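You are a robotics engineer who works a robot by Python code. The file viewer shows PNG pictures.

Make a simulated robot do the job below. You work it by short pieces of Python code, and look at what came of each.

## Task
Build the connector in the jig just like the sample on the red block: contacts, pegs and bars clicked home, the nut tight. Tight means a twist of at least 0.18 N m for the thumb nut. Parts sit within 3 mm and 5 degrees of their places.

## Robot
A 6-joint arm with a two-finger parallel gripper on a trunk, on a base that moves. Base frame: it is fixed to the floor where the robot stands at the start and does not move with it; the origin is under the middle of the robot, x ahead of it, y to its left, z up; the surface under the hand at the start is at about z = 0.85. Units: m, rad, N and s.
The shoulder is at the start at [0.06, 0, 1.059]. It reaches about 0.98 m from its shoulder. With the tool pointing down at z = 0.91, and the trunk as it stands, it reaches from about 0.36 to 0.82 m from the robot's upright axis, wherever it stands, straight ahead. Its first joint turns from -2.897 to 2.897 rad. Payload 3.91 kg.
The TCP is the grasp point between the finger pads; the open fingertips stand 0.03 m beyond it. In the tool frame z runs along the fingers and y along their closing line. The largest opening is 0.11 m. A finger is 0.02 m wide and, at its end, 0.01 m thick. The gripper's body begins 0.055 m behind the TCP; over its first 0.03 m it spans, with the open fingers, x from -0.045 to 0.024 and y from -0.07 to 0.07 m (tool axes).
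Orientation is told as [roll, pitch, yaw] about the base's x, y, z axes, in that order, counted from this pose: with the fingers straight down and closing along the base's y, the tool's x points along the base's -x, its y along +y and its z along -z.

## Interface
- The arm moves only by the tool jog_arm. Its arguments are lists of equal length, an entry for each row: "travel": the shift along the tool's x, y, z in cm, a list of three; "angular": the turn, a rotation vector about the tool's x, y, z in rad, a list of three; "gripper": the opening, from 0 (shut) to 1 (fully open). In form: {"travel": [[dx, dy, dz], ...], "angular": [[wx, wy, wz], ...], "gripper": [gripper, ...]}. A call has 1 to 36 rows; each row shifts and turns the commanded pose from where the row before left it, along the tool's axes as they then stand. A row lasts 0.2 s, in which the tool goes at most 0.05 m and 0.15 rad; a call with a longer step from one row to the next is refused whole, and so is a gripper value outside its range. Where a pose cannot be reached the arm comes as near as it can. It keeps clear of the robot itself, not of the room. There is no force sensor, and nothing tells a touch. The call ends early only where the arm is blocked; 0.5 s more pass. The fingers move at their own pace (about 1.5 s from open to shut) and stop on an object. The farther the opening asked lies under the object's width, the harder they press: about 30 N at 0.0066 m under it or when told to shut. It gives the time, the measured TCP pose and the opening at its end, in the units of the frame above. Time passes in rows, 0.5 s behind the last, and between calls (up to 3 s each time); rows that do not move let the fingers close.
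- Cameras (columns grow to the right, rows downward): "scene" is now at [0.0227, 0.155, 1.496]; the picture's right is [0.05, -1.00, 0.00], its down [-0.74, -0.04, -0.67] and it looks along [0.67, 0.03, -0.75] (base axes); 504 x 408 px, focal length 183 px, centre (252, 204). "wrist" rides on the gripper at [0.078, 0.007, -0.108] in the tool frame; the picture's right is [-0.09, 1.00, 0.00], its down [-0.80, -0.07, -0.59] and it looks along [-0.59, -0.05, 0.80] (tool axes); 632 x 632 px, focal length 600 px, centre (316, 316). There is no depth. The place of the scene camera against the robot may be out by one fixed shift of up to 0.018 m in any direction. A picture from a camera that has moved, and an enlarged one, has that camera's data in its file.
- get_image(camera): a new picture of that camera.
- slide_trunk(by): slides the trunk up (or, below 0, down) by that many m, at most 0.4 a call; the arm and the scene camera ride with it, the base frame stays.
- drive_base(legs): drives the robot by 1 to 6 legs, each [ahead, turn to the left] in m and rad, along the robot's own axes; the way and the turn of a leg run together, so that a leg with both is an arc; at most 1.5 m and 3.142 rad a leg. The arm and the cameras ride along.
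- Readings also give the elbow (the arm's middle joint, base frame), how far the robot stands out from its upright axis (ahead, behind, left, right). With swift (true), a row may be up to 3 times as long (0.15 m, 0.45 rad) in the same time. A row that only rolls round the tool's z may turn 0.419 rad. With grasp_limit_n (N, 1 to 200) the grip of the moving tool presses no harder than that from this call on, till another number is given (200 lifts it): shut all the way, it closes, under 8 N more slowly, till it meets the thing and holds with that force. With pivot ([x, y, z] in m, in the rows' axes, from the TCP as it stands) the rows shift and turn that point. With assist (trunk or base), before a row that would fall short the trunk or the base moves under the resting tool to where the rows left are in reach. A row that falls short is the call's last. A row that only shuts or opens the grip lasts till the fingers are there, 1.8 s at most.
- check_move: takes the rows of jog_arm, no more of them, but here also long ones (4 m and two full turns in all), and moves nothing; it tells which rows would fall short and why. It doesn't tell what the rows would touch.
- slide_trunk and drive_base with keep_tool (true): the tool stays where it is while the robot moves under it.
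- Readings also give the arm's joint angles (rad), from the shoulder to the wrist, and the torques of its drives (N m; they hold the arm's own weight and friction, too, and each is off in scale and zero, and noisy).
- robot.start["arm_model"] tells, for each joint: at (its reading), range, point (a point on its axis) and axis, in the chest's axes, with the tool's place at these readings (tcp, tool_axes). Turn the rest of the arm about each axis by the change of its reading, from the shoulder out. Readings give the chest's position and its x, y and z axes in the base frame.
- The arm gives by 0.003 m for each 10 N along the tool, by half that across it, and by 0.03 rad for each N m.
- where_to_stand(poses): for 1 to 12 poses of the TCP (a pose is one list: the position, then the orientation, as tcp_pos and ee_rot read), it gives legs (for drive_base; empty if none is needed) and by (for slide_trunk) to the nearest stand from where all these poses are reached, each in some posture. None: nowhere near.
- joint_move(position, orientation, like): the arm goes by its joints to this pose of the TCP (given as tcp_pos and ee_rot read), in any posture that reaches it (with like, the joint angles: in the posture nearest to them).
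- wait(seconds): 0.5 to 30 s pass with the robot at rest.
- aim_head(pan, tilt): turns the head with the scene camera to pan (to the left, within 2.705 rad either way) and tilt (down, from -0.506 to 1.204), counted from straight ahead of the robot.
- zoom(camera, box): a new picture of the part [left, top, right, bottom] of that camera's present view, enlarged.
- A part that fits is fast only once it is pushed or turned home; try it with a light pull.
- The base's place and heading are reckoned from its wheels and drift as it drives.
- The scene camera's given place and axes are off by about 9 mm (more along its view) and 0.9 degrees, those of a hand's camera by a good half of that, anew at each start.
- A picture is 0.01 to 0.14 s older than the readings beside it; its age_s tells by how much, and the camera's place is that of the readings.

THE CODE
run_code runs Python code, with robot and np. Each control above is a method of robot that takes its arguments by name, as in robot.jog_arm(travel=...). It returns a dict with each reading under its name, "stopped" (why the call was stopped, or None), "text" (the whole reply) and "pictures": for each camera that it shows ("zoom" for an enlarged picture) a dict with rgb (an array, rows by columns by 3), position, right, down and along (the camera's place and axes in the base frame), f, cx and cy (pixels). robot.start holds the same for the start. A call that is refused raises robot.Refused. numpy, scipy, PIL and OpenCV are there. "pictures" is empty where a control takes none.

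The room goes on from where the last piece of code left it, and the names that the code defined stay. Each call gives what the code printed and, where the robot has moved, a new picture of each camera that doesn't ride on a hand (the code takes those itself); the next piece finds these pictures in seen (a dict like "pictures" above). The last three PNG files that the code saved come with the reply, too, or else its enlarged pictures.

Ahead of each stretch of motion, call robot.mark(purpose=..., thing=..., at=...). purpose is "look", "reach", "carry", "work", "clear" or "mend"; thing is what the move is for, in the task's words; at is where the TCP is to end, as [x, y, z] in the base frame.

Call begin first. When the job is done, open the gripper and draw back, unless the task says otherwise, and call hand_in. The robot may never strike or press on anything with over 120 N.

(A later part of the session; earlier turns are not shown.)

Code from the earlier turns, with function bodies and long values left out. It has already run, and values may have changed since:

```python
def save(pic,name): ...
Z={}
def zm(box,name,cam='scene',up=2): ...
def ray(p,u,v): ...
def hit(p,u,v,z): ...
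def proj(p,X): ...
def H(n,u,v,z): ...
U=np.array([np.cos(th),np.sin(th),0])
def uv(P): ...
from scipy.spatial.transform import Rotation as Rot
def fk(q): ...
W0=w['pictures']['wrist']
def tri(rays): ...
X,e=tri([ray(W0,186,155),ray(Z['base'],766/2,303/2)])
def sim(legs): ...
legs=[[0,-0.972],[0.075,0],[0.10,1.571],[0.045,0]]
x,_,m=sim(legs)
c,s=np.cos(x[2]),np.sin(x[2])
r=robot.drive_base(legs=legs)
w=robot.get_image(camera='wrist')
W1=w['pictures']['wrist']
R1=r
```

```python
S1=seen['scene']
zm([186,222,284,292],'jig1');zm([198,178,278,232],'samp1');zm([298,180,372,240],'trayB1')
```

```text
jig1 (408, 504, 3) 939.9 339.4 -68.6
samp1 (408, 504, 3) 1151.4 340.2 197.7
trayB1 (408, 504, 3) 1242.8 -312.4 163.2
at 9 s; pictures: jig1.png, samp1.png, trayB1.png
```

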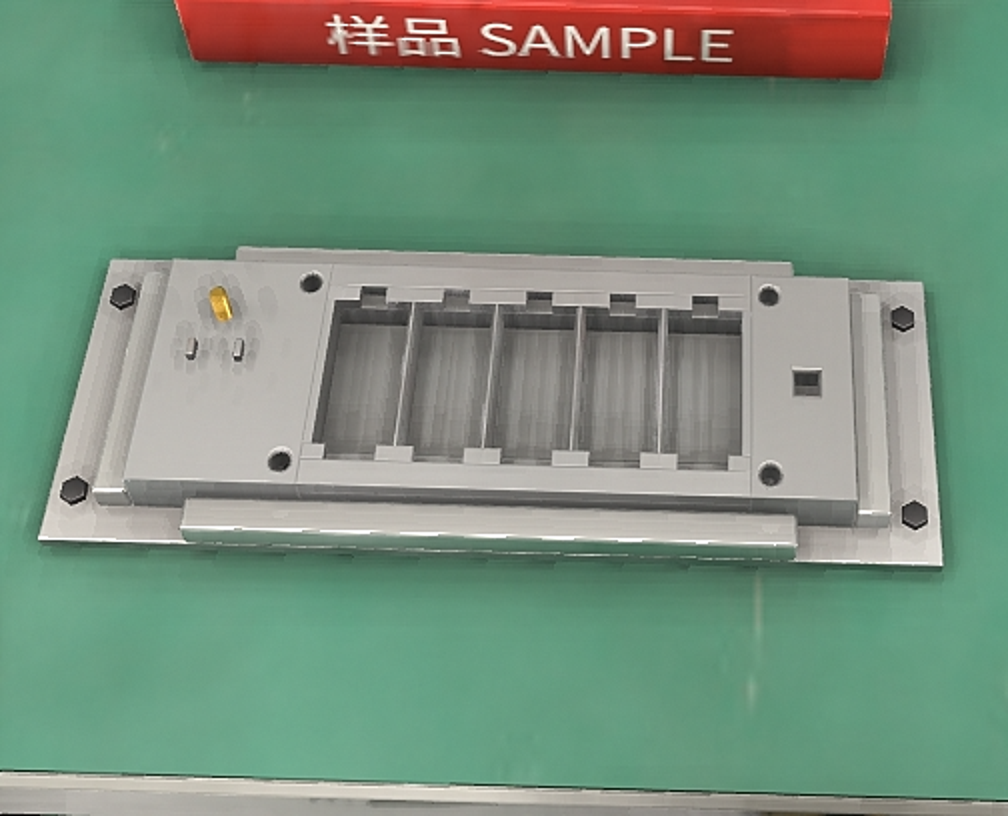

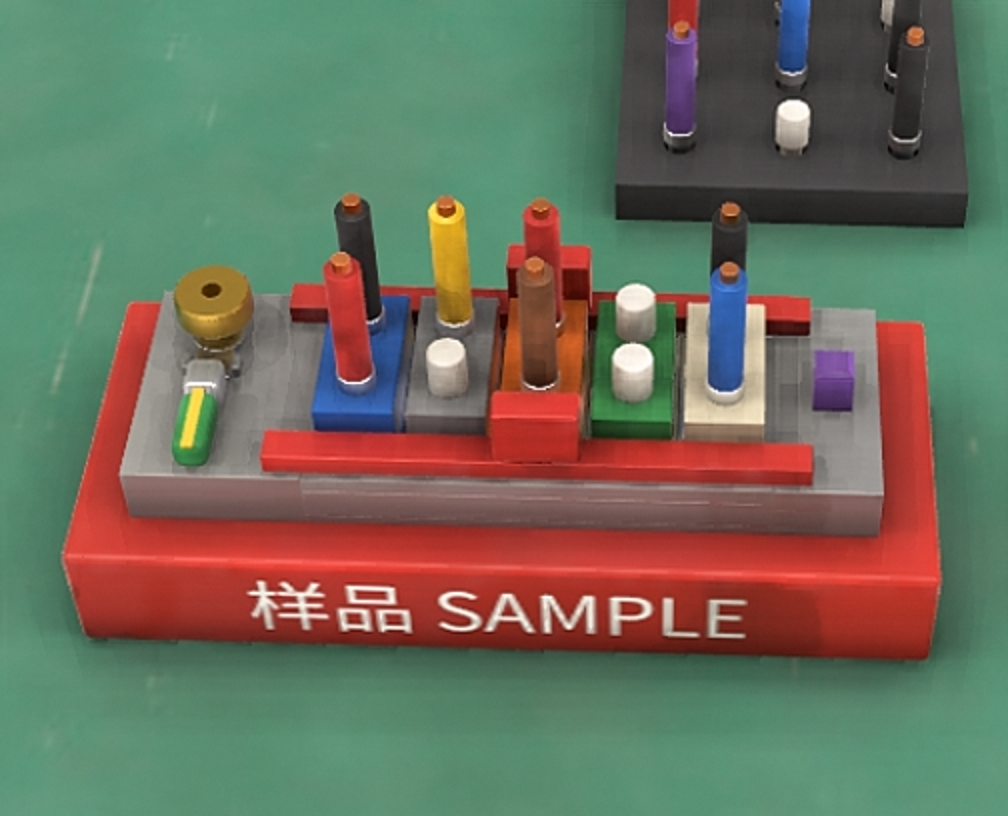

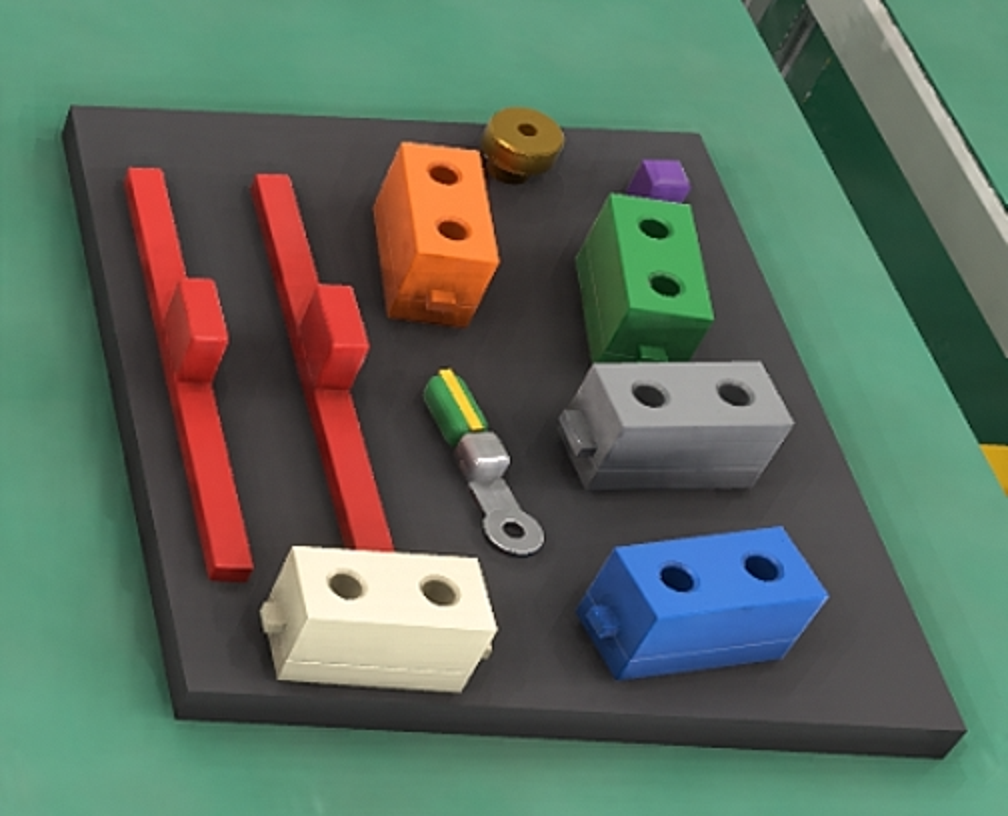

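```python
import time
zm([330,110,425,187],'grip1');zm([0,210,200,440],'fL','wrist');zm([432,175,632,405],'fR','wrist')
R0=np.diag([-1.,1,-1])
def Rtool(e): return Rot.from_euler('xyz',e).as_matrix()@R0
def Tm(R,p):
    T=np.eye(4);T[:3,:3]=R;T[:3,3]=p;return T
def Tcam(p): return Tm(np.stack([p['right'],p['down'],p['along']],1),p['position'])
for rr,pp in [(robot.start,W0),(R1,W1)]:
    print(np.linalg.inv(Tm(Rtool(rr['ee_rot']),rr['tcp_pos']))@Tcam(pp))
print(repr(R1['ee_rot']),repr(W1['right']), w.keys())
```

```text
grip1 (408, 504, 3) 968.4 -413.0 498.1
fL (632, 632, 3) 1650.0 868.3 291.3
fR (632, 632, 3) 1650.0 -236.3 387.4
[[-0.0887 -0.8017 -0.5911  0.079 ]
 [ 0.996  -0.0713 -0.0528  0.0061]
 [ 0.0001 -0.5935  0.8048 -0.1085]
 [ 0.      0.      0.      1.    ]]
[[-0.0875 -0.8015 -0.5915  0.0774]
 [ 0.9961 -0.0704 -0.0518  0.007 ]
 [-0.0001 -0.5938  0.8047 -0.1095]
 [ 0.      0.      0.      1.    ]]
[-0.003, -0.001, 0.575] array([-0.4683,  0.8835, -0.0028]) dict_keys(['stopped', 'text', 'taken', 'pictures'])
at 9 s; pictures: grip1.png, fL.png, fR.png
```

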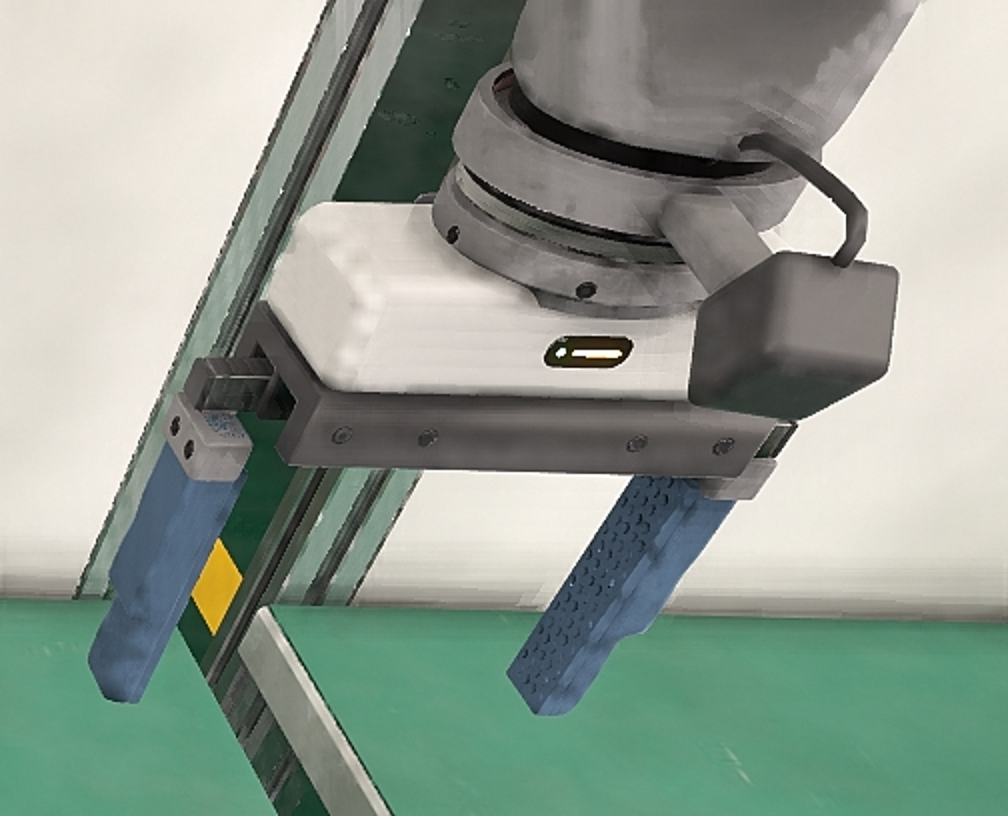

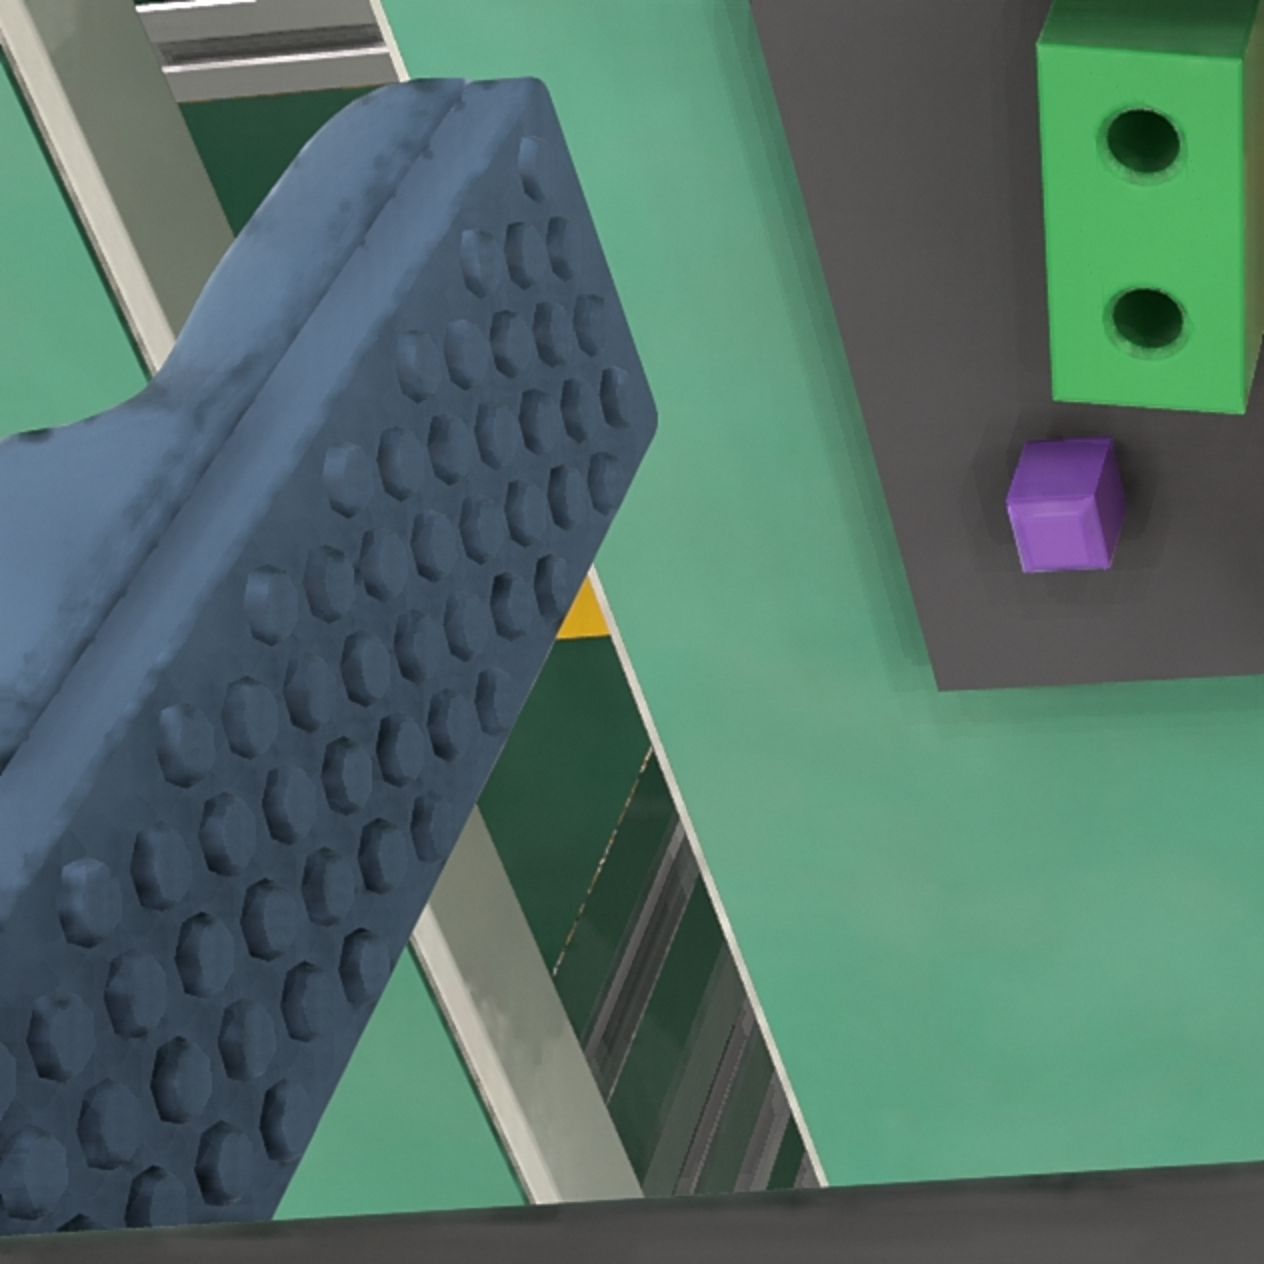

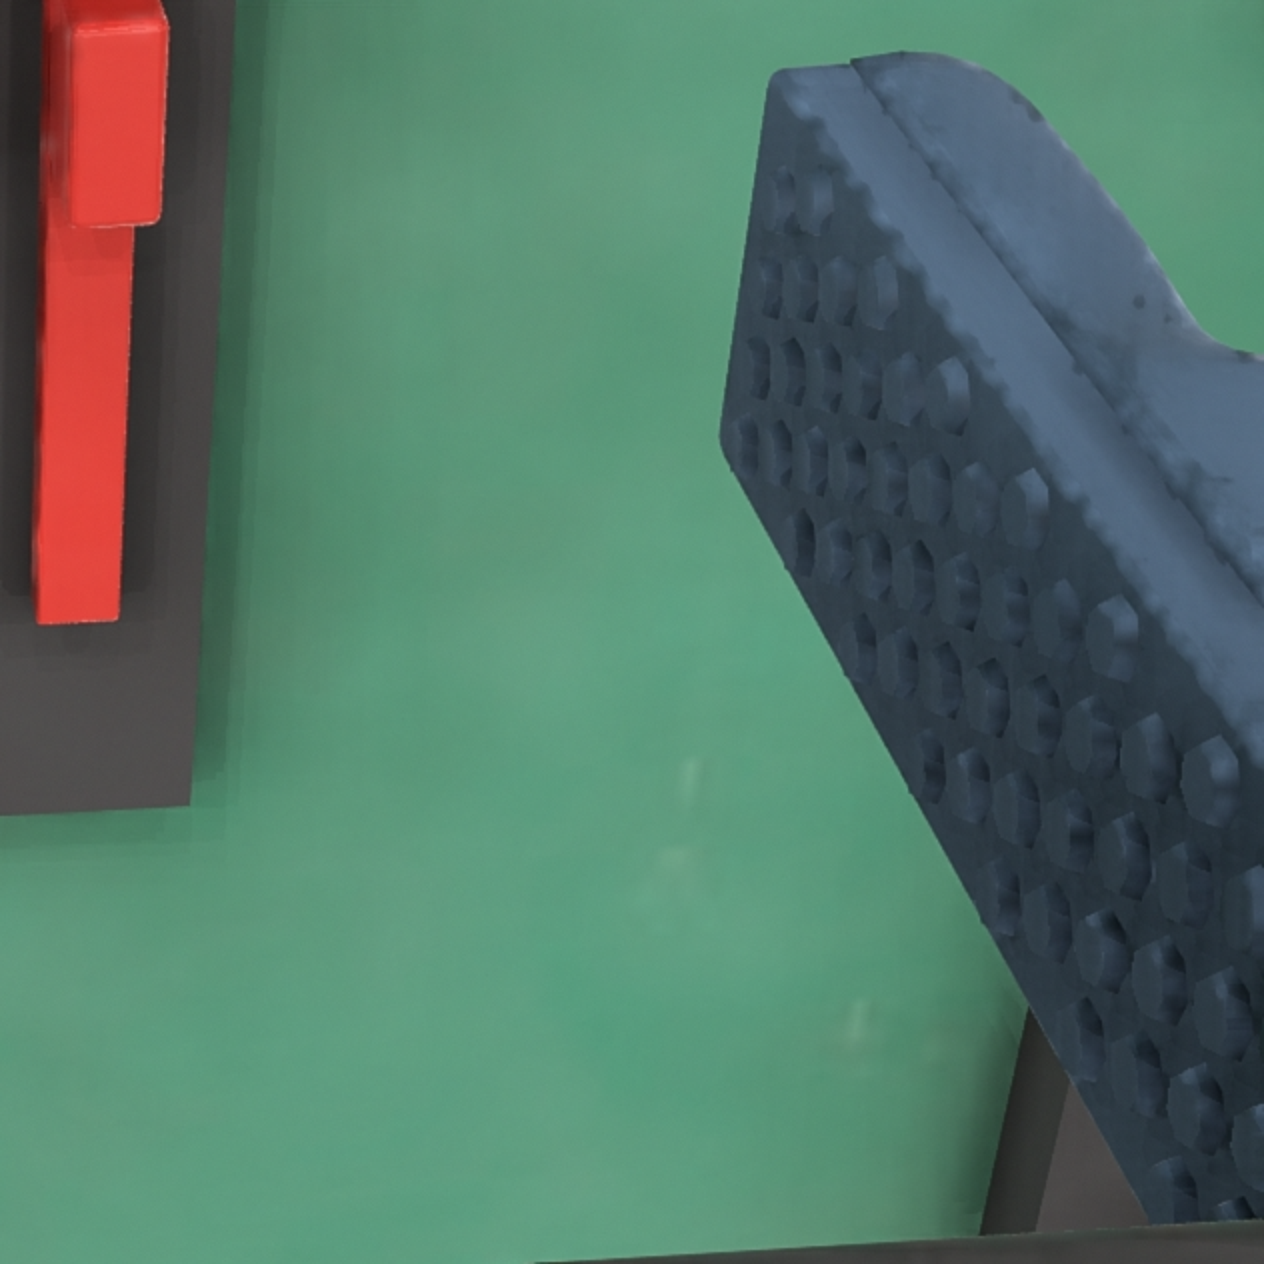

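```python
from scipy.optimize import least_squares
Xn=np.linalg.inv(Tm(Rtool(robot.start['ee_rot']),robot.start['tcp_pos']))@Tcam(W0)
Xn[:3,3]=[0.078,0.007,-0.1085]
u_,_,v_=np.linalg.svd(Xn[:3,:3]);Xn[:3,:3]=u_@v_
def nrm(p,u,v): return np.array([(u-p['cx'])/p['f'],(v-p['cy'])/p['f'],1.])
def N(n,u,v): return nrm(Z[n],u/2,v/2)
for n,a,b,y in [('fL',541,78,-.055),('fL',658,418,-.055),('fL',274,1220,-.055),('fR',773,70,.055),('fR',720,443,.055),('fR',1150,1225,.055)]:
    d=Xn[:3,:3]@N(n,a,b);o=Xn[:3,3];print(n,o+d*(y-o[1])/d[1])
# module corners
for nm,n,cs in [('blue','w1a',[(170,362),(808,155),(921,494),(305,686)]),('grey','w1b',[(118,281),(624,203),(680,438),(192,510)]),('green','w1b',[(309,651),(545,669),(547,1076),(327,1060)]),('orange','w1b',[(901,789),(1131,798),(1108,1191),(894,1183)])]:
    P=np.array([uv(H(n,a,b,.888)) for a,b in cs]);print(nm,P.mean(0),[round(1000*np.linalg.norm(P[i]-P[i-1]),2) for i in range(4)])
for nm,a,b in [('b1',('w1a',391,478),('trayB1',763,568)),('b2',('w1a',704,375),('trayB1',677,577)),('g1',('w1b',277,377),('trayB1',736,393)),('g2',('w1b',527,340),('trayB1',650,394)),('o1',('w1b',1012,897),('trayB1',453,229)),('o2',('w1b',1004,1093),('trayB1',444,173)),('bb',('w1a',849,80),('trayB1',620,680)),('gb',('w1b',657,97),('trayB1',590,490)),('ob',('w1b',1133,670),('trayB1',389,319))]:
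    X,e=tri([ray(Z[a[0]],a[1]/2,a[2]/2),ray(Z[b[0]],b[1]/2,b[2]/2)]);print(nm,uv(X),e)
```

```text
fL [ 0.0108 -0.055   0.0294]
fL [-0.0084 -0.055   0.0295]
fL [-0.0082 -0.055  -0.0243]
fR [0.0137 0.055  0.0236]
fR [-0.0048  0.055   0.0235]
fR [-0.0056  0.055  -0.0272]
blue [ 0.5833 -0.397   0.888 ] [np.float64(26.78), np.float64(55.41), np.float64(26.67), np.float64(55.53)]
grey [ 0.6558 -0.4134  0.888 ] [np.float64(26.83), np.float64(55.45), np.float64(26.85), np.float64(55.47)]
green [ 0.7189 -0.4241  0.888 ] [np.float64(55.82), np.float64(26.76), np.float64(55.87), np.float64(26.85)]
orange [ 0.7438 -0.3586  0.888 ] [np.float64(56.23), np.float64(26.83), np.float64(56.25), np.float64(26.84)]
b1 [ 0.5849 -0.4058  0.8996] [np.float64(2.88), np.float64(2.88)]
b2 [ 0.5802 -0.379   0.9   ] [np.float64(3.16), np.float64(3.16)]
g1 [ 0.6547 -0.4224  0.8971] [np.float64(3.27), np.float64(3.27)]
g2 [ 0.6541 -0.3955  0.8963] [np.float64(3.28), np.float64(3.28)]
o1 [ 0.731  -0.3546  0.8903] [np.float64(2.68), np.float64(2.68)]
o2 [ 0.7598 -0.3595  0.8885] [np.float64(2.63), np.float64(2.63)]
bb [ 0.5649 -0.3684  0.8691] [np.float64(2.35), np.float64(2.35)]
gb [ 0.6394 -0.3825  0.8663] [np.float64(2.5), np.float64(2.5)]
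ob [ 0.7184 -0.3392  0.8591] [np.float64(2.09), np.float64(2.09)]
at 9 s; pictures: none, as the robot has not moved
```

```python
lib=r'''
import numpy as np, cv2, pickle
from PIL import Image, ImageDraw
from scipy.spatial.transform import Rotation as Rot
from scipy.optimize import least_squares
from scipy.ndimage import map_coordinates, gaussian_filter, gaussian_filter1d
inv=np.linalg.inv; rad=np.radians; deg=np.degrees
def Tm(R,p):
    T=np.eye(4);T[:3,:3]=R;T[:3,3]=p;return T
def Rz(a): return Rot.from_euler('z',a).as_matrix()
def Ry(a): return Rot.from_euler('y',a).as_matrix()
def ex(d): return Tm(Rot.from_rotvec(d[3:]).as_matrix(),d[:3])
def lg(T): return np.r_[T[:3,3],Rot.from_matrix(T[:3,:3]).as_rotvec()]
def orth(T):
    T=T.copy();a,_,b=np.linalg.svd(T[:3,:3]);T[:3,:3]=a@b;return T
def ap(T,P): return np.asarray(P)@T[:3,:3].T+T[:3,3]
R0=np.diag([-1.,1,-1]); TB=Tm(Rz(-rad(34.3)),[0,0,0])   # base -> bench frame (u,v,z)
def Tread(r): return TB@Tm(Rot.from_euler('xyz',r['ee_rot']).as_matrix()@R0,r['tcp_pos'])
def Tpic(p): return orth(TB@Tm(np.stack([p['right'],p['down'],p['along']],1),p['position']))
def pose(tip,yaw,lean=0):
    R=Rz(rad(yaw))@Ry(-rad(lean))@R0
    return Tm(R,np.asarray(tip,float)-R[:,2]*0.03)
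def tipof(T): return T[:3,3]+0.03*T[:3,2]
def up(T,h):
    T=T.copy();T[2,3]+=h;return T
def shift(T,d):
    T=T.copy();T[:3,3]+=d;return T
def desc(T):
    e=Rot.from_matrix(T[:3,:3]@R0).as_euler('xyz',degrees=True)
    return 'tip %s rpy %s'%(np.round(tipof(T)*1000,1),np.round(e,2))
def odesc(T): return 'p %s rpy %s'%(np.round(T[:3,3]*1000,2),np.round(Rot.from_matrix(T[:3,:3]).as_euler('xyz',degrees=True),2))
def mark(purpose,thing,T):
    robot.mark(purpose=purpose,thing=thing,at=[round(float(x),4) for x in (inv(TB)@T)[:3,3]])
# ---------- motion
def rows_from(Ts,gs,T0):
    tr=[];an=[];A=T0
    for B in Ts:
        d=lg(inv(A)@B);tr.append([float(x) for x in d[:3]*100]);an.append([float(x) for x in d[3:]]);A=B
    return dict(travel=tr,angular=an,gripper=[float(np.clip(g/0.11,0,1)) for g in gs])
def plan(T1,vias=(),g=None,dyaw=None,vmax=.045,wmax=.14,rwin=(0,1),gwin=(0,1),blend=.04,nmin=2,T0=None,g0=None):
    """smooth path of the fingertip from the commanded pose through via points (rounded corners) to T1"""
    T0=ST['cmd'] if T0 is None else T0; g0=ST['g'] if g0 is None else g0; g=g0 if g is None else g
    P=[tipof(T0)]+[np.asarray(v,float) for v in vias]+[tipof(T1)]
    pts=[P[0]]
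    for i in range(1,len(P)-1):
        a,b,c=P[i-1],P[i],P[i+1];la=np.linalg.norm(b-a);lb=np.linalg.norm(c-b)
        ra=min(blend,la*(.5 if i>1 else .6));rb=min(blend,lb*(.5 if i<len(P)-2 else .6))
        s=b+(a-b)/la*ra;e=b+(c-b)/lb*rb
        pts+=list(np.linspace(pts[-1],s,40)[1:])
        pts+=[(1-t)**2*s+2*t*(1-t)*b+t*t*e for t in np.linspace(0,1,30)[1:]]
    pts+=list(np.linspace(pts[-1],P[-1],60)[1:]);pts=np.array(pts)
    L=np.r_[0,np.cumsum(np.linalg.norm(np.diff(pts,axis=0),axis=1))];tot=L[-1]
    f=np.linspace(0,1,401)
    pp=np.stack([np.interp(f*tot,L,pts[:,k]) for k in range(3)],1) if tot>1e-7 else np.repeat(pts[:1],401,0)
    e0=Rot.from_matrix(T0[:3,:3]@R0).as_euler('xyz');e1=Rot.from_matrix(T1[:3,:3]@R0).as_euler('xyz')
    de=(e1-e0+np.pi)%(2*np.pi)-np.pi
    if dyaw is not None: de[2]+=2*np.pi*np.round((rad(dyaw)-de[2])/(2*np.pi))
    def win(f,w):
        x=np.clip((f-w[0])/(w[1]-w[0]),0,1);return x if tuple(w)==(0,1) else .5*x+.5*x*x*(3-2*x)
    h=win(f,rwin)
    cost=np.r_[0,np.cumsum(np.maximum(np.linalg.norm(np.diff(pp,axis=0),axis=1)/vmax,np.diff(h)*np.linalg.norm(de)/wmax)+1e-9)]
    n=max(nmin,int(np.ceil(cost[-1])))
    while True:
        k=np.arange(n);wv=np.minimum(1,np.minimum(k+.7,n-1-k+.5)/2.);s=np.cumsum(wv)/wv.sum()
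        if cost[-1]/wv.sum()*wv.max()<=1.0: break
        n+=1
    ff=np.interp(s*cost[-1],cost,f);Ts=[];gs=[]
    for x in ff:
        R=Rot.from_euler('xyz',e0+de*win(x,rwin)).as_matrix()@R0
        p=np.array([np.interp(x,f,pp[:,k]) for k in range(3)])
        Ts.append(Tm(R,p-0.03*R[:,2]));gs.append(g0+(g-g0)*np.clip((x-gwin[0])/(gwin[1]-gwin[0]),0,1))
    Ts[-1]=T1.copy();gs[-1]=g
    return Ts,gs
def run(Ts,gs,check=True,quiet=False,**kw):
    for i in range(0,len(Ts),36):
        rows=rows_from(Ts[i:i+36],gs[i:i+36],ST['cmd'])
        if check:
            c=robot.check_move(**rows); ST['chk']=c
            if 'short' in c['text'] and not any(s in c['text'] for s in ST.get('okwords',[])): raise RuntimeError(c['text'])
        r=robot.jog_arm(**rows,**kw)
        ST['cmd']=Ts[i:i+36][-1].copy();ST['g']=gs[i:i+36][-1];ST['r']=r;ST['view']=None
        M=Tread(r);d=M[:3,3]-ST['cmd'][:3,3];w=Rot.from_matrix(M[:3,:3]@ST['cmd'][:3,:3].T).as_rotvec()
        LOG.append((r['time'],ST['cmd'].copy(),M,r['opening'],np.array(r['joint angles']),np.array(r['joint torques'])))
        if not quiet: print('t%.1f rows %d %s | read-cmd mm %s mrad %s open %.1f'%(r['time'],len(rows['travel']),desc(ST['cmd']),np.round(d*1000,1),np.round(w*1000,0),r['opening']*1000),'tq',r['joint torques'])
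        if r['stopped']: print(r['text']); raise RuntimeError('stopped: '+str(r['stopped']))
    return r
def go(T1,vias=(),check=True,**kw): return run(*plan(T1,vias,**kw),check=check)
# ---------- pictures
def capture(name,k=2):
    p=robot.get_image(camera='wrist')['pictures']['wrist']
    b=632//k;nr=int(np.ceil(440/b));big=np.zeros((632*nr,632*k,3),np.uint8)
    for i in range(nr):
        for j in range(k):
            z=robot.zoom(camera='wrist',box=[j*b,i*b,(j+1)*b,(i+1)*b])['pictures']['zoom']
            big[i*632:(i+1)*632,j*632:(j+1)*632]=z['rgb']
    big=big[:440*k]
    r=ST['r']
    v=dict(name=name,img=big,k=k,f=600.5*k,c=316.*k,Tp=Tpic(p)@inv(Xn),Tr=Tread(r),Tc=ST['cmd'].copy(),open=r['opening'],d=np.zeros(6),time=r['time'],q=np.array(r['joint angles']))
    v['T0']=v['Tp'].copy()
    VW[name]=v;ST['view']=name;return v
def vtool(v): return v['T0']@ex(v['d'])
def vcam(v): return vtool(v)@ST['X']
def pj(v,Pw,C=None):
    Pc=ap(inv(vcam(v) if C is None else C),Pw);return Pc[...,:2]/Pc[...,2:]*v['f']+v['c']
def vray(v,x,y):
    C=vcam(v);d=C[:3,:3]@np.array([(x-v['c'])/v['f'],(y-v['c'])/v['f'],1]);return C[:3,3],d/np.linalg.norm(d)
def vhit(v,x,y,z):
    o,d=vray(v,x,y);return o+d*(z-o[2])/d[2]
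def show(v,fn='v.png',box=None,s=1,pts=None,gain=1):
    im=v['img']
    if gain!=1: im=(255*(im/255.)**(1/gain)).astype(np.uint8)
    im=Image.fromarray(im);box=box or [0,0,im.width,im.height]
    im=im.crop(box);im=im.resize((int(im.width*s),int(im.height*s)),Image.BICUBIC);dr=ImageDraw.Draw(im)
    for P,col in (pts or []):
        for x,y in np.reshape(P,(-1,2)):
            x=(x-box[0])*s;y=(y-box[1])*s;dr.ellipse([x-1.5,y-1.5,x+.5,y+.5],fill=col)
    im.save(fn)
'''
open('lib1.py','w').write(lib);exec(lib)
ST=dict(r=R1,g=0.11,X=Xn.copy());LOG=[];VW={}
Tp=Tpic(W1)@inv(Xn);Tr=Tread(R1);print(desc(Tp));print(desc(Tr))
ST['cmd']=pose((tipof(Tp)+tipof(Tr))/2,deg(0.5755)-34.3)
print(desc(ST['cmd']))
t=time.time();v=capture('v1',4);print(time.time()-t,v['img'].shape,desc(v['Tp']))
Ts,gs=plan(pose([.5833,-.397,.94],13),g=.08);print(len(Ts))
print(robot.check_move(**rows_from(Ts,gs,ST['cmd'])))
print(robot.check_move(travel=[[-60,0,0]],angular=[[0,0,0]],gripper=[1])['text'])
```

```text
tip [ 578.2 -326.7 1138.4] rpy [-0.16 -0.08 -1.28]
tip [ 577.5 -326.8 1137.4] rpy [-0.17 -0.06 -1.35]
tip [ 577.9 -326.8 1137.9] rpy [ 0.    0.   -1.33]
6.988888502120972 (1760, 2528, 3) tip [ 578.2 -326.7 1138.4] rpy [-0.16 -0.08 -1.28]
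7
{'stopped': None, 'text': 'every row is in reach', 'every row is in reach': '', 'pictures': {}}
would fall short: row 1 (row 1: the arm is stretched; short by 0.319 m and 0.0 rad; no clear posture reaches the last pose from here; it does with the base 0.45 m ahead and 0.0 to the left; with assist the robot looks for a place from which the rows are in reach)
at 9 s; pictures: scene, 037_zoom.png, 038_zoom.png, 039_zoom.png
```

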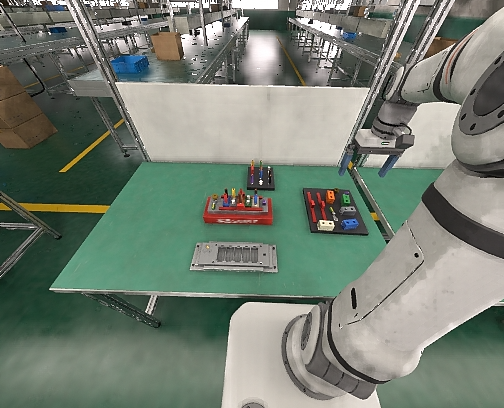

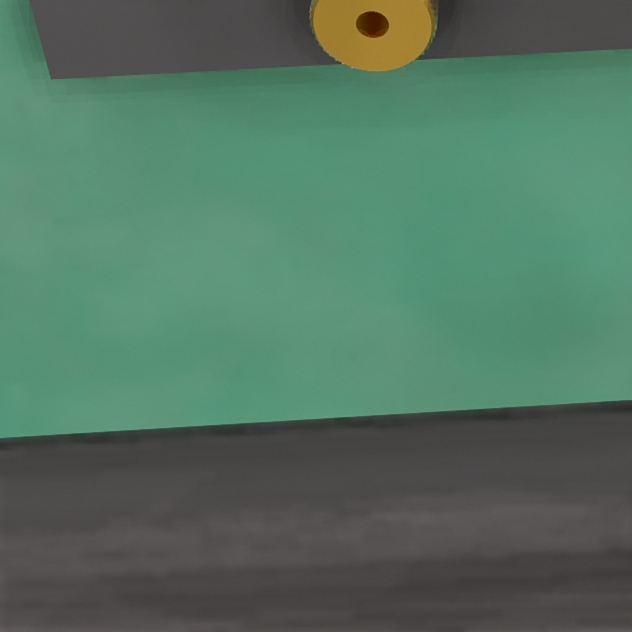

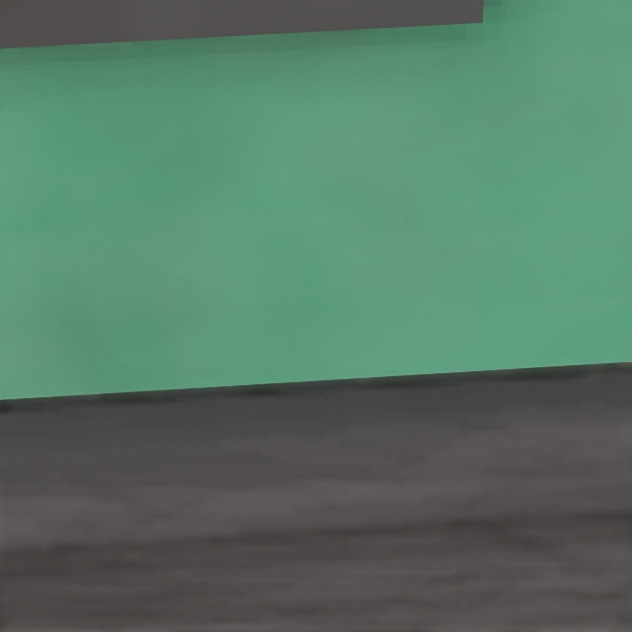

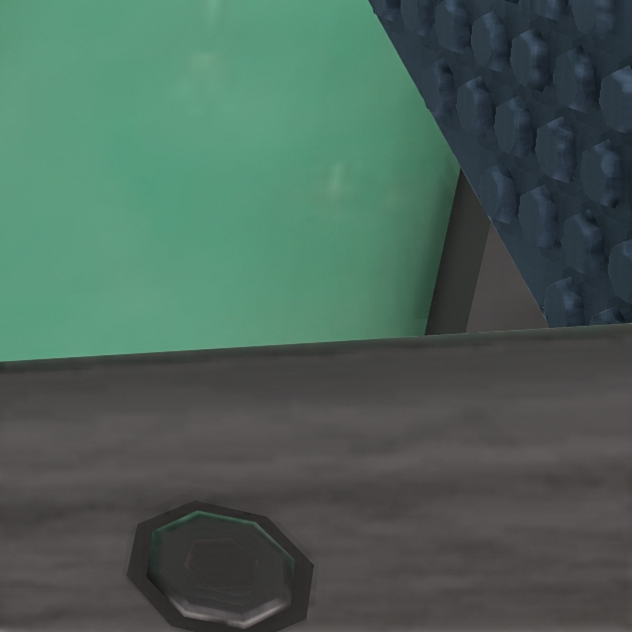

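```python
lib2=r'''
from types import SimpleNamespace as NS
# edges: ('l',P0,P1,[normals]) or ('c',C,r,[normals]) (circle normal to local z) or ('s',C0,C1,r,side) (cylinder silhouette)
def rect(x0,x1,y0,y1,z,nz=None,sides=True):
    c=[(x0,y0,z),(x1,y0,z),(x1,y1,z),(x0,y1,z)];nn=[(0,-1,0),(1,0,0),(0,1,0),(-1,0,0)]
    return [('l',c[i],c[(i+1)%4],([(0,0,nz)] if nz else [])+([nn[i]] if sides else [])) for i in range(4)]
def verts(x0,x1,y0,y1,z0,z1):
    return [('l',(x,y,z0),(x,y,z1),[(sx,0,0),(0,sy,0)]) for x,sx in((x0,-1),(x1,1)) for y,sy in((y0,-1),(y1,1))]
def m_mod(s):
    E=rect(-s.mL,s.mL,-s.mW,s.mW,0,1)+verts(-s.mL,s.mL,-s.mW,s.mW,0,-.019)+rect(-s.mLb,s.mLb,-s.mWb,s.mWb,-s.mH)
    for sg in(1,-1): E.append(('c',(sg*s.mh,0,-s.mc),s.mr,[(0,0,1)]))
    B=[((-s.mL,-s.mW,-.02),(s.mL,s.mW,0)),((-s.mLb,-s.mWb,-s.mH),(s.mLb,s.mWb,-.02)),((s.mL,-.005,-.019),(s.mL+.005,.005,-.014)),((-s.mL-.005,-.009,-.019),(-s.mL,.009,-.014))]
    return E,B
MODELS=globals().get('MODELS',{});MODELS['mod']=m_mod
def setobj(name,typ,p,yaw=0,frame='w',dof='xyzw'):
    OB[name]=dict(type=typ,T=Tm(Rz(rad(yaw)),p),frame=frame,dof=dof)
def oT(o,v): return o['T'] if o['frame']=='w' else vtool(v)@o['T']
def occluders(v):
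    Bx=[];T=vtool(v);g=max(v['open'],0)/2;s=NS(**SH)
    for sg in(1,-1):
        lo,hi=sorted([sg*(g+.0006),sg*(g+.012)]);Bx.append((T,(-.0115,lo,-.06),(.0115,hi,.0312)))
        lo,hi=sorted([sg*(g+.002),sg*(g+.021)]);Bx.append((T,(-.013,lo,-.06),(.013,hi,.006)))
    for n in v.get('objs',[]):
        o=OB[n]
        for lo,hi in MODELS[o['type']](s)[1]: Bx.append((oT(o,v),np.array(lo)+.0004,np.array(hi)-.0004))
    return Bx
def blocked(C,P,Bx):
    m=np.zeros(len(P),bool)
    for T,lo,hi in Bx:
        Ti=inv(T);o=ap(Ti,C);d=ap(Ti,P)-o;d=np.where(abs(d)<1e-12,1e-12,d)
        a=(np.array(lo)-o)/d;b=(np.array(hi)-o)/d
        t0=np.minimum(a,b).max(1);t1=np.maximum(a,b).min(1)
        m|=(t0<t1)&(t0<1)&(t1>0)
    return m
def epts(E,idx,t,Cl):
    P=np.zeros((len(idx),3))
    for i in np.unique(idx):
        e=E[i];m=idx==i;tt=t[m][:,None]
        if e[0]=='l': P[m]=np.array(e[1])*(1-tt)+np.array(e[2])*tt
        elif e[0]=='c': P[m]=np.array(e[1])+e[2]*np.c_[np.cos(2*np.pi*tt),np.sin(2*np.pi*tt),0*tt]
        else:
            a,b=np.array(e[1],float),np.array(e[2],float);ax=(b-a)/np.linalg.norm(b-a);w=Cl-a;w=w-ax*(w@ax);D=np.linalg.norm(w);w/=D
            P[m]=a*(1-tt)+b*tt+e[3]*(w*e[3]/D+e[4]*np.cross(ax,w)*np.sqrt(1-(e[3]/D)**2))
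    return P
def samples(v,n,step=.0015,only=None):
    o=OB[n];E,_=MODELS[o['type']](NS(**SH));T=oT(o,v);C=vcam(v);Cl=ap(inv(T),C[:3,3]);idx=[];ts=[]
    for i,e in enumerate(E):
        if only is not None and i not in only: continue
        if e[0]=='c':
            m=max(16,int(2*np.pi*e[2]/step*1.5));t=np.arange(m)/m
            if e[3]=='near' or e[3]=='far':
                a=np.arctan2(Cl[1]-e[1][1],Cl[0]-e[1][0]);cs=np.cos(2*np.pi*t-a);t=t[cs>.25] if e[3]=='near' else t[cs<-.25]
        else:
            Ln=np.linalg.norm(np.subtract(e[2],e[1]));m=max(2,min(40,int(Ln/step)));mg=min(.3,.0012/Ln);t=np.linspace(mg,1-mg,m)
        if e[0]!='s' and not isinstance(e[3],str):
            w=Cl-epts(E,np.array([i]),np.array([.5]),Cl)[0];w/=np.linalg.norm(w)
            if max(np.dot(w,nn) for nn in e[3])<.12: continue
        idx+=[i]*len(t);ts+=list(t)
    idx=np.array(idx,int);ts=np.array(ts)
    if len(idx)==0: return idx,ts,np.zeros((0,2)),np.zeros((0,2))
    P=ap(T,epts(E,idx,ts,Cl));P2=ap(T,epts(E,idx,ts+1e-4,Cl));x=pj(v,P);tg=pj(v,P2)-x;tg/=np.linalg.norm(tg,axis=1)[:,None]+1e-15
    k=v['k'];ok=(ap(inv(C),P)[:,2]>.03)&(x[:,0]>6*k)&(x[:,0]<626*k)&(x[:,1]>6*k)&(x[:,1]<k*(427-x[:,0]/k*.057))
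    ok&=~blocked(C[:3,3],P,occluders(v))
    return idx[ok],ts[ok],x[ok],tg[ok]
def measure(v,n,W=4,only=None,thr=2.5):
    idx,ts,x,tg=samples(v,n,only=only);k=v['k']
    if len(idx)==0: OBS.pop((v['name'],n),None);return 0
    if ST.get('sm_name')!=v['name']: ST['sm']=gaussian_filter(255*(v['img']/np.float32(255))**.7,(.35*k,.35*k,0)).astype(np.float32);ST['sm_name']=v['name']
    nr=np.c_[-tg[:,1],tg[:,0]];ds=.125*k;s=np.arange(-int(W*k/ds)-2,int(W*k/ds)+3)*ds
    G=x[:,None,None,:]+nr[:,None,None,:]*s[None,:,None,None]+tg[:,None,None,:]*(np.linspace(-1.2,1.2,5)*k)[None,None,:,None]
    pr=np.stack([map_coordinates(ST['sm'][...,c],[G[...,1]-.5,G[...,0]-.5],order=1,mode='nearest').mean(2) for c in range(3)],-1)
    g=np.linalg.norm(gaussian_filter1d(pr,1.2,axis=1,order=1),axis=2)*8
    pk=np.zeros_like(g);pk[:,1:-1]=np.where((g[:,1:-1]>=g[:,:-2])&(g[:,1:-1]>=g[:,2:]),g[:,1:-1],0)
    j=np.argmax(pk*np.exp(-.5*(s/(W*k*.8))**2),1);ii=np.arange(len(j));ok=pk[ii,j]>thr;j=np.clip(j,1,len(s)-2)
    a,b,c=g[ii,j-1],g[ii,j],g[ii,j+1];off=s[j]+ds*np.clip(.5*(a-c)/(a-2*b+c-1e-9),-1,1)
    m=x+nr*off[:,None]
    OBS[(v['name'],n)]=dict(idx=idx[ok],t=ts[ok],m=m[ok],n=nr[ok]);return ok.sum()
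def eres(vn,n,E=None):
    v=VW[vn];o=OB[n];ob=OBS[(vn,n)];T=oT(o,v);C=vcam(v)
    if E is None: E=MODELS[o['type']](NS(**SH))[0]
    x=pj(v,ap(T,epts(E,ob['idx'],ob['t'],ap(inv(T),C[:3,3]))),C)
    return ((x-ob['m'])*ob['n']).sum(1)/v['k']
DOF=dict(x=0,y=1,z=2,r=3,p=4,w=5)
def solve(keys,objs=(),shape=(),views=(),handeye=False,extra=None,sig=.35,iters=6,tie=(),xdeps=()):
    """Gauss-Newton on edge residuals. tie: groups of objects that share their z."""
    keys=[k for k in keys if k in OBS and len(OBS[k]['idx'])]
    par=[('o',n,DOF[c]) for n in objs for c in OB[n]['dof']]+[('s',n,0) for n in shape]+[('v',n,i) for n in views for i in range(6)]+([('X',0,i) for i in range(6)] if handeye else [])
    def bump(p,h):
        if p[0]=='o':
            T=OB[p[1]]['T'].copy()
            if p[2]<3: T[p[2],3]+=h
            else: T[:3,:3]=T[:3,:3]@Rot.from_rotvec(np.eye(3)[p[2]-3]*h).as_matrix()
            OB[p[1]]['T']=T
        elif p[0]=='s': SH[p[1]]+=h
        elif p[0]=='v': VW[p[1]]['d']=VW[p[1]]['d']+np.eye(6)[p[2]]*h
        else: ST['X']=ST['X']@ex(np.eye(6)[p[2]]*h)
    S0={n:SH[n] for n in shape};O0={n:OB[n]['T'].copy() for n in objs}
    def pri():
        r=[(SH[n]-S0[n])/.003 for n in shape]
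        for n in objs: r+=list(lg(inv(O0[n])@OB[n]['T'])/np.array([.02,.02,.02,.1,.1,.3]))
        for n in views: r+=list(VW[n]['d']/VW[n].get('sig',VSIG))
        if handeye: r+=list(lg(inv(Xn)@ST['X'])/np.array([.004]*3+[.008]*3))
        for g in tie: r+=[(OB[n]['T'][2,3]-OB[g[0]]['T'][2,3])/3e-5 for n in g[1:]]
        if extra: r+=list(extra())
        return np.array(r)
    def dep(p,k):
        return p[0]=='X' or (p[0]=='o' and p[1]==k[1]) or (p[0]=='v' and p[1]==k[0] and OB[k[1]]['frame']=='w') or (p[0]=='s' and p[1][0] in SDEP[OB[k[1]]['type']])
    for it in range(iters):
        r0=[eres(*k) for k in keys];p0=pri();off=np.r_[0,np.cumsum([len(r) for r in r0])]
        J=np.zeros((off[-1]+len(p0),len(par)))
        for j,p in enumerate(par):
            bump(p,1e-6)
            for i,k in enumerate(keys):
                if dep(p,k): J[off[i]:off[i+1],j]=(eres(*k)-r0[i])/1e-6
            J[off[-1]:,j]=(pri()-p0)/1e-6;bump(p,-1e-6)
        r=np.concatenate(r0+[p0]);dx=np.zeros(len(par))
        for _ in range(8):
            e=(r+J@dx)[:off[-1]];sc=max(sig,1.2*np.median(abs(e))) if len(e) else sig
            wt=np.r_[1/np.sqrt(1+(e/sc)**2)/(sc*3),np.ones(len(p0))]
            A=J*wt[:,None];Hh=A.T@A;dx=-np.linalg.solve(Hh,A.T@(r*wt))
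        for p,h in zip(par,dx): bump(p,h)
        if abs(dx).max()<3e-6: break
    ST['sd']=dict(zip(par,np.sqrt(np.diag(inv(Hh)))))
    return {k:(len(OBS[k]['idx']),round(float(np.median(abs(eres(*k)))),2)) for k in keys}
def fit(vn,names,Ws=(8,4,2,1.5),**kw):
    v=VW[vn]
    for W in Ws:
        for n in names: measure(v,n,W)
        out=solve([(vn,n) for n in names],iters=3,**kw)
    return out
def ov(vn,names=None,meas=False,**kw):
    v=VW[vn];pts=[]
    for n in names or v['objs']:
        pts.append((samples(v,n)[2],(255,0,255)))
        if meas and (vn,n) in OBS: pts.append((OBS[(vn,n)]['m'],(255,255,0)))
    show(v,pts=pts,**kw)
'''
open('lib2.py','w').write(lib2);exec(lib2)
SH=dict(mL=.0277,mW=.0134,mH=.029,mLb=.0272,mWb=.013,mh=.0138,mc=.001,mr=.0048);OB={};OBS={}
SDEP=dict(mod='m');VSIG=np.array([.0006]*3+[.002]*3)
def twoholes(n,a,b):
    A=uv(H(n,*a,.888));B=uv(H(n,*b,.888));return (A+B)/2,deg(np.arctan2(*(B-A)[1::-1]))
for nm,n,a,b in [('blue','w1a',(391,478),(704,375)),('grey','w1b',(527,340),(277,377)),('green','w1b',(434,970),(430,767)),('orange','w1b',(1004,1093),(1012,897)),('cream','w1c',(416,174),(768,154))]:
    p,y=twoholes(n,a,b);setobj(nm,'mod',p,y);print(nm,p,y)
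MODS=['blue','grey','orange','green','cream'];VW['v1']['objs']=MODS[:]
print(fit('v1',MODS,Ws=(3,2,1.5),objs=MODS,shape=['mL','mW','mH','mLb','mWb','mh','mr','mc'],views=['v1'],tie=[MODS],extra=lambda:[(OB['blue']['T'][2,3]-.888)/1e-4]))
print(SH,VW['v1']['d'])
for n in MODS: print(n,odesc(OB[n]['T']))
ov('v1',box=[560,0,1760,1300],s=.9)
```

```text
blue [ 0.5831 -0.3972  0.888 ] 100.35543577521922
grey [ 0.6556 -0.4135  0.888 ] -87.57740830785946
green [ 0.7187 -0.4241  0.888 ] 168.5107765149971
orange [ 0.7437 -0.3586  0.888 ] 170.7146627574672
cream [ 0.5746 -0.2952  0.888 ] 86.63442688194385
{('v1', 'blue'): (192, 0.07), ('v1', 'grey'): (187, 0.09), ('v1', 'orange'): (150, 0.07), ('v1', 'green'): (150, 0.06), ('v1', 'cream'): (65, 0.01)}
{'mL': np.float64(0.027931901475344488), 'mW': np.float64(0.013467563561647699), 'mH': np.float64(0.031997244257972186), 'mLb': np.float64(0.02820265703485822), 'mWb': np.float64(0.013411487762984146), 'mh': np.float64(0.013800000000528893), 'mc': np.float64(0.001000000000528893), 'mr': np.float64(0.004800000000528893)} [ 0.     -0.      0.      0.0005  0.0009 -0.    ]
blue p [ 583.13 -397.36  888.  ] rpy [ 0.    0.   99.89]
grey p [ 655.53 -413.65  888.  ] rpy [  0.     0.   -87.64]
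orange p [ 743.52 -358.73  888.  ] rpy [  0.    0.  170.8]
green p [ 718.63 -424.31  888.  ] rpy [  0.     0.   168.71]
cream p [ 574.64 -295.24  888.  ] rpy [ 0.    0.   86.43]
at 9 s; pictures: v.png
```

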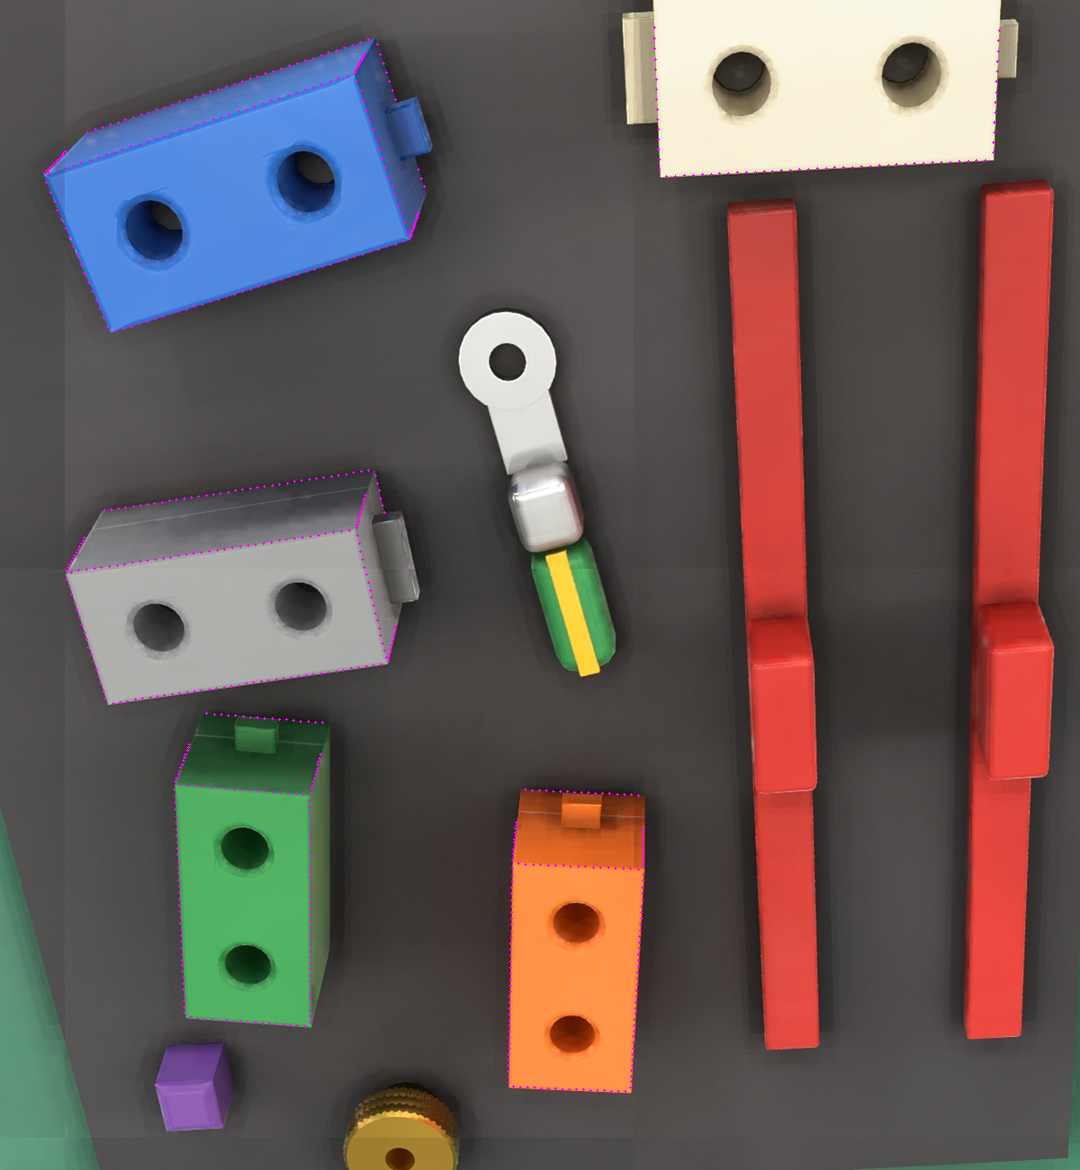

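```python
lib2=lib2.replace("ok&=~blocked(C[:3,3],P,occluders(v))","dv=C[:3,3]-P;dv/=np.linalg.norm(dv,axis=1)[:,None]\n    if o['type']!='fing': ok&=~blocked(C[:3,3],P+dv*np.array([.0022 if E[i][0]=='c' else .0003 for i in idx])[:,None],occluders(v))")
open('lib2.py','w').write(lib2);exec(lib2)
def m_fing(s):
    g=.0551+s.fo;E=[]
    for sg in(1,-1):
        E+=[('l',(-s.fx+.001,sg*g,.03),(s.fx-.002,sg*g,.03),[(0,-sg,0)]),('l',(-s.fx,sg*g,.029),(-s.fx,sg*g,-.018),[(0,-sg,0)])]
    return E,[]
MODELS['fing']=m_fing;SDEP['fing']='f';SH.update(fo=0.,fx=.01)
setobj('fing','fing',[0,0,0],0,frame='t')
ST['X'][:3,3]+=[-.003,-.0012,.0035]
VW['v1']['objs']=MODS+['fing']
print(fit('v1',['fing'],Ws=(12,5,2),handeye=True));print(lg(inv(Xn)@ST['X']),ST['X'][:3,3])
print(fit('v1',MODS,Ws=(8,3,2),objs=MODS,tie=[MODS],extra=lambda:[(OB['blue']['T'][2,3]-.886)/1e-4]))
p=OB['blue']['T'][:3,3];yaw=deg(np.arctan2(OB['blue']['T'][1,0],OB['blue']['T'][0,0]))-90
print(p,yaw)
mark('reach','blue module',pose([p[0],p[1],.877],yaw))
go(pose([p[0],p[1],.915],yaw),g=.078)
v=capture('v2',2);v['objs']=MODS[:];print(desc(v['Tp']));print(ST['r']['text'])
ov('v2')
```

```text
{('v1', 'fing'): (84, 0.04)}
[ 0.0002  0.001   0.0038  0.0016 -0.0061 -0.0014] [ 0.075   0.0069 -0.106 ]
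{('v1', 'blue'): (251, 0.09), ('v1', 'grey'): (247, 0.08), ('v1', 'orange'): (209, 0.05), ('v1', 'green'): (209, 0.06), ('v1', 'cream'): (125, 0.08)}
[ 0.585  -0.3999  0.886 ] 9.79328272846439
t10.8 rows 8 tip [ 585.  -399.9  915. ] rpy [0.   0.   9.79] | read-cmd mm [ 1.7  0.7 -1.2] mrad [-2. -1.  2.] open 82.1 tq [1.13, -15.95, -1.73, -7.33, 0.05, -0.21, -0.12]
tip [ 585.6 -400.5  914.3] rpy [-0.16 -0.12  9.88]
time: 10.8
tcp_pos: [0.7096, 0.0009, 0.9438]
ee_rot: [-0.002, -0.001, 0.772]
opening: 0.0821
joint angles: [0.501, 0.447, 0.0, 1.979, -0.002, 0.716, -0.695]
joint torques: [1.13, -15.95, -1.73, -7.33, 0.05, -0.21, -0.12]
elbow: [0.441, -0.0219, 1.4052]
joints allow a turn about the tool's z of: [3.665, -2.269]
trunk travel left (down, up): [-0.484, 0.126]
robot x, y, heading: [0.1795, -0.0659, 0.576]
stands out: [0.539, 0.26, 0.263, 0.289]
chest position: [0.1827, -0.0686, 1.0594]
chest axes: [[0.8393, 0.5436, -0.0003], [-0.5436, 0.8393, 0.0001], [0.0003, 0.0, 1.0]]
head pan, tilt: [0.051, 0.841]
at 11 s; pictures: scene, v.png
```

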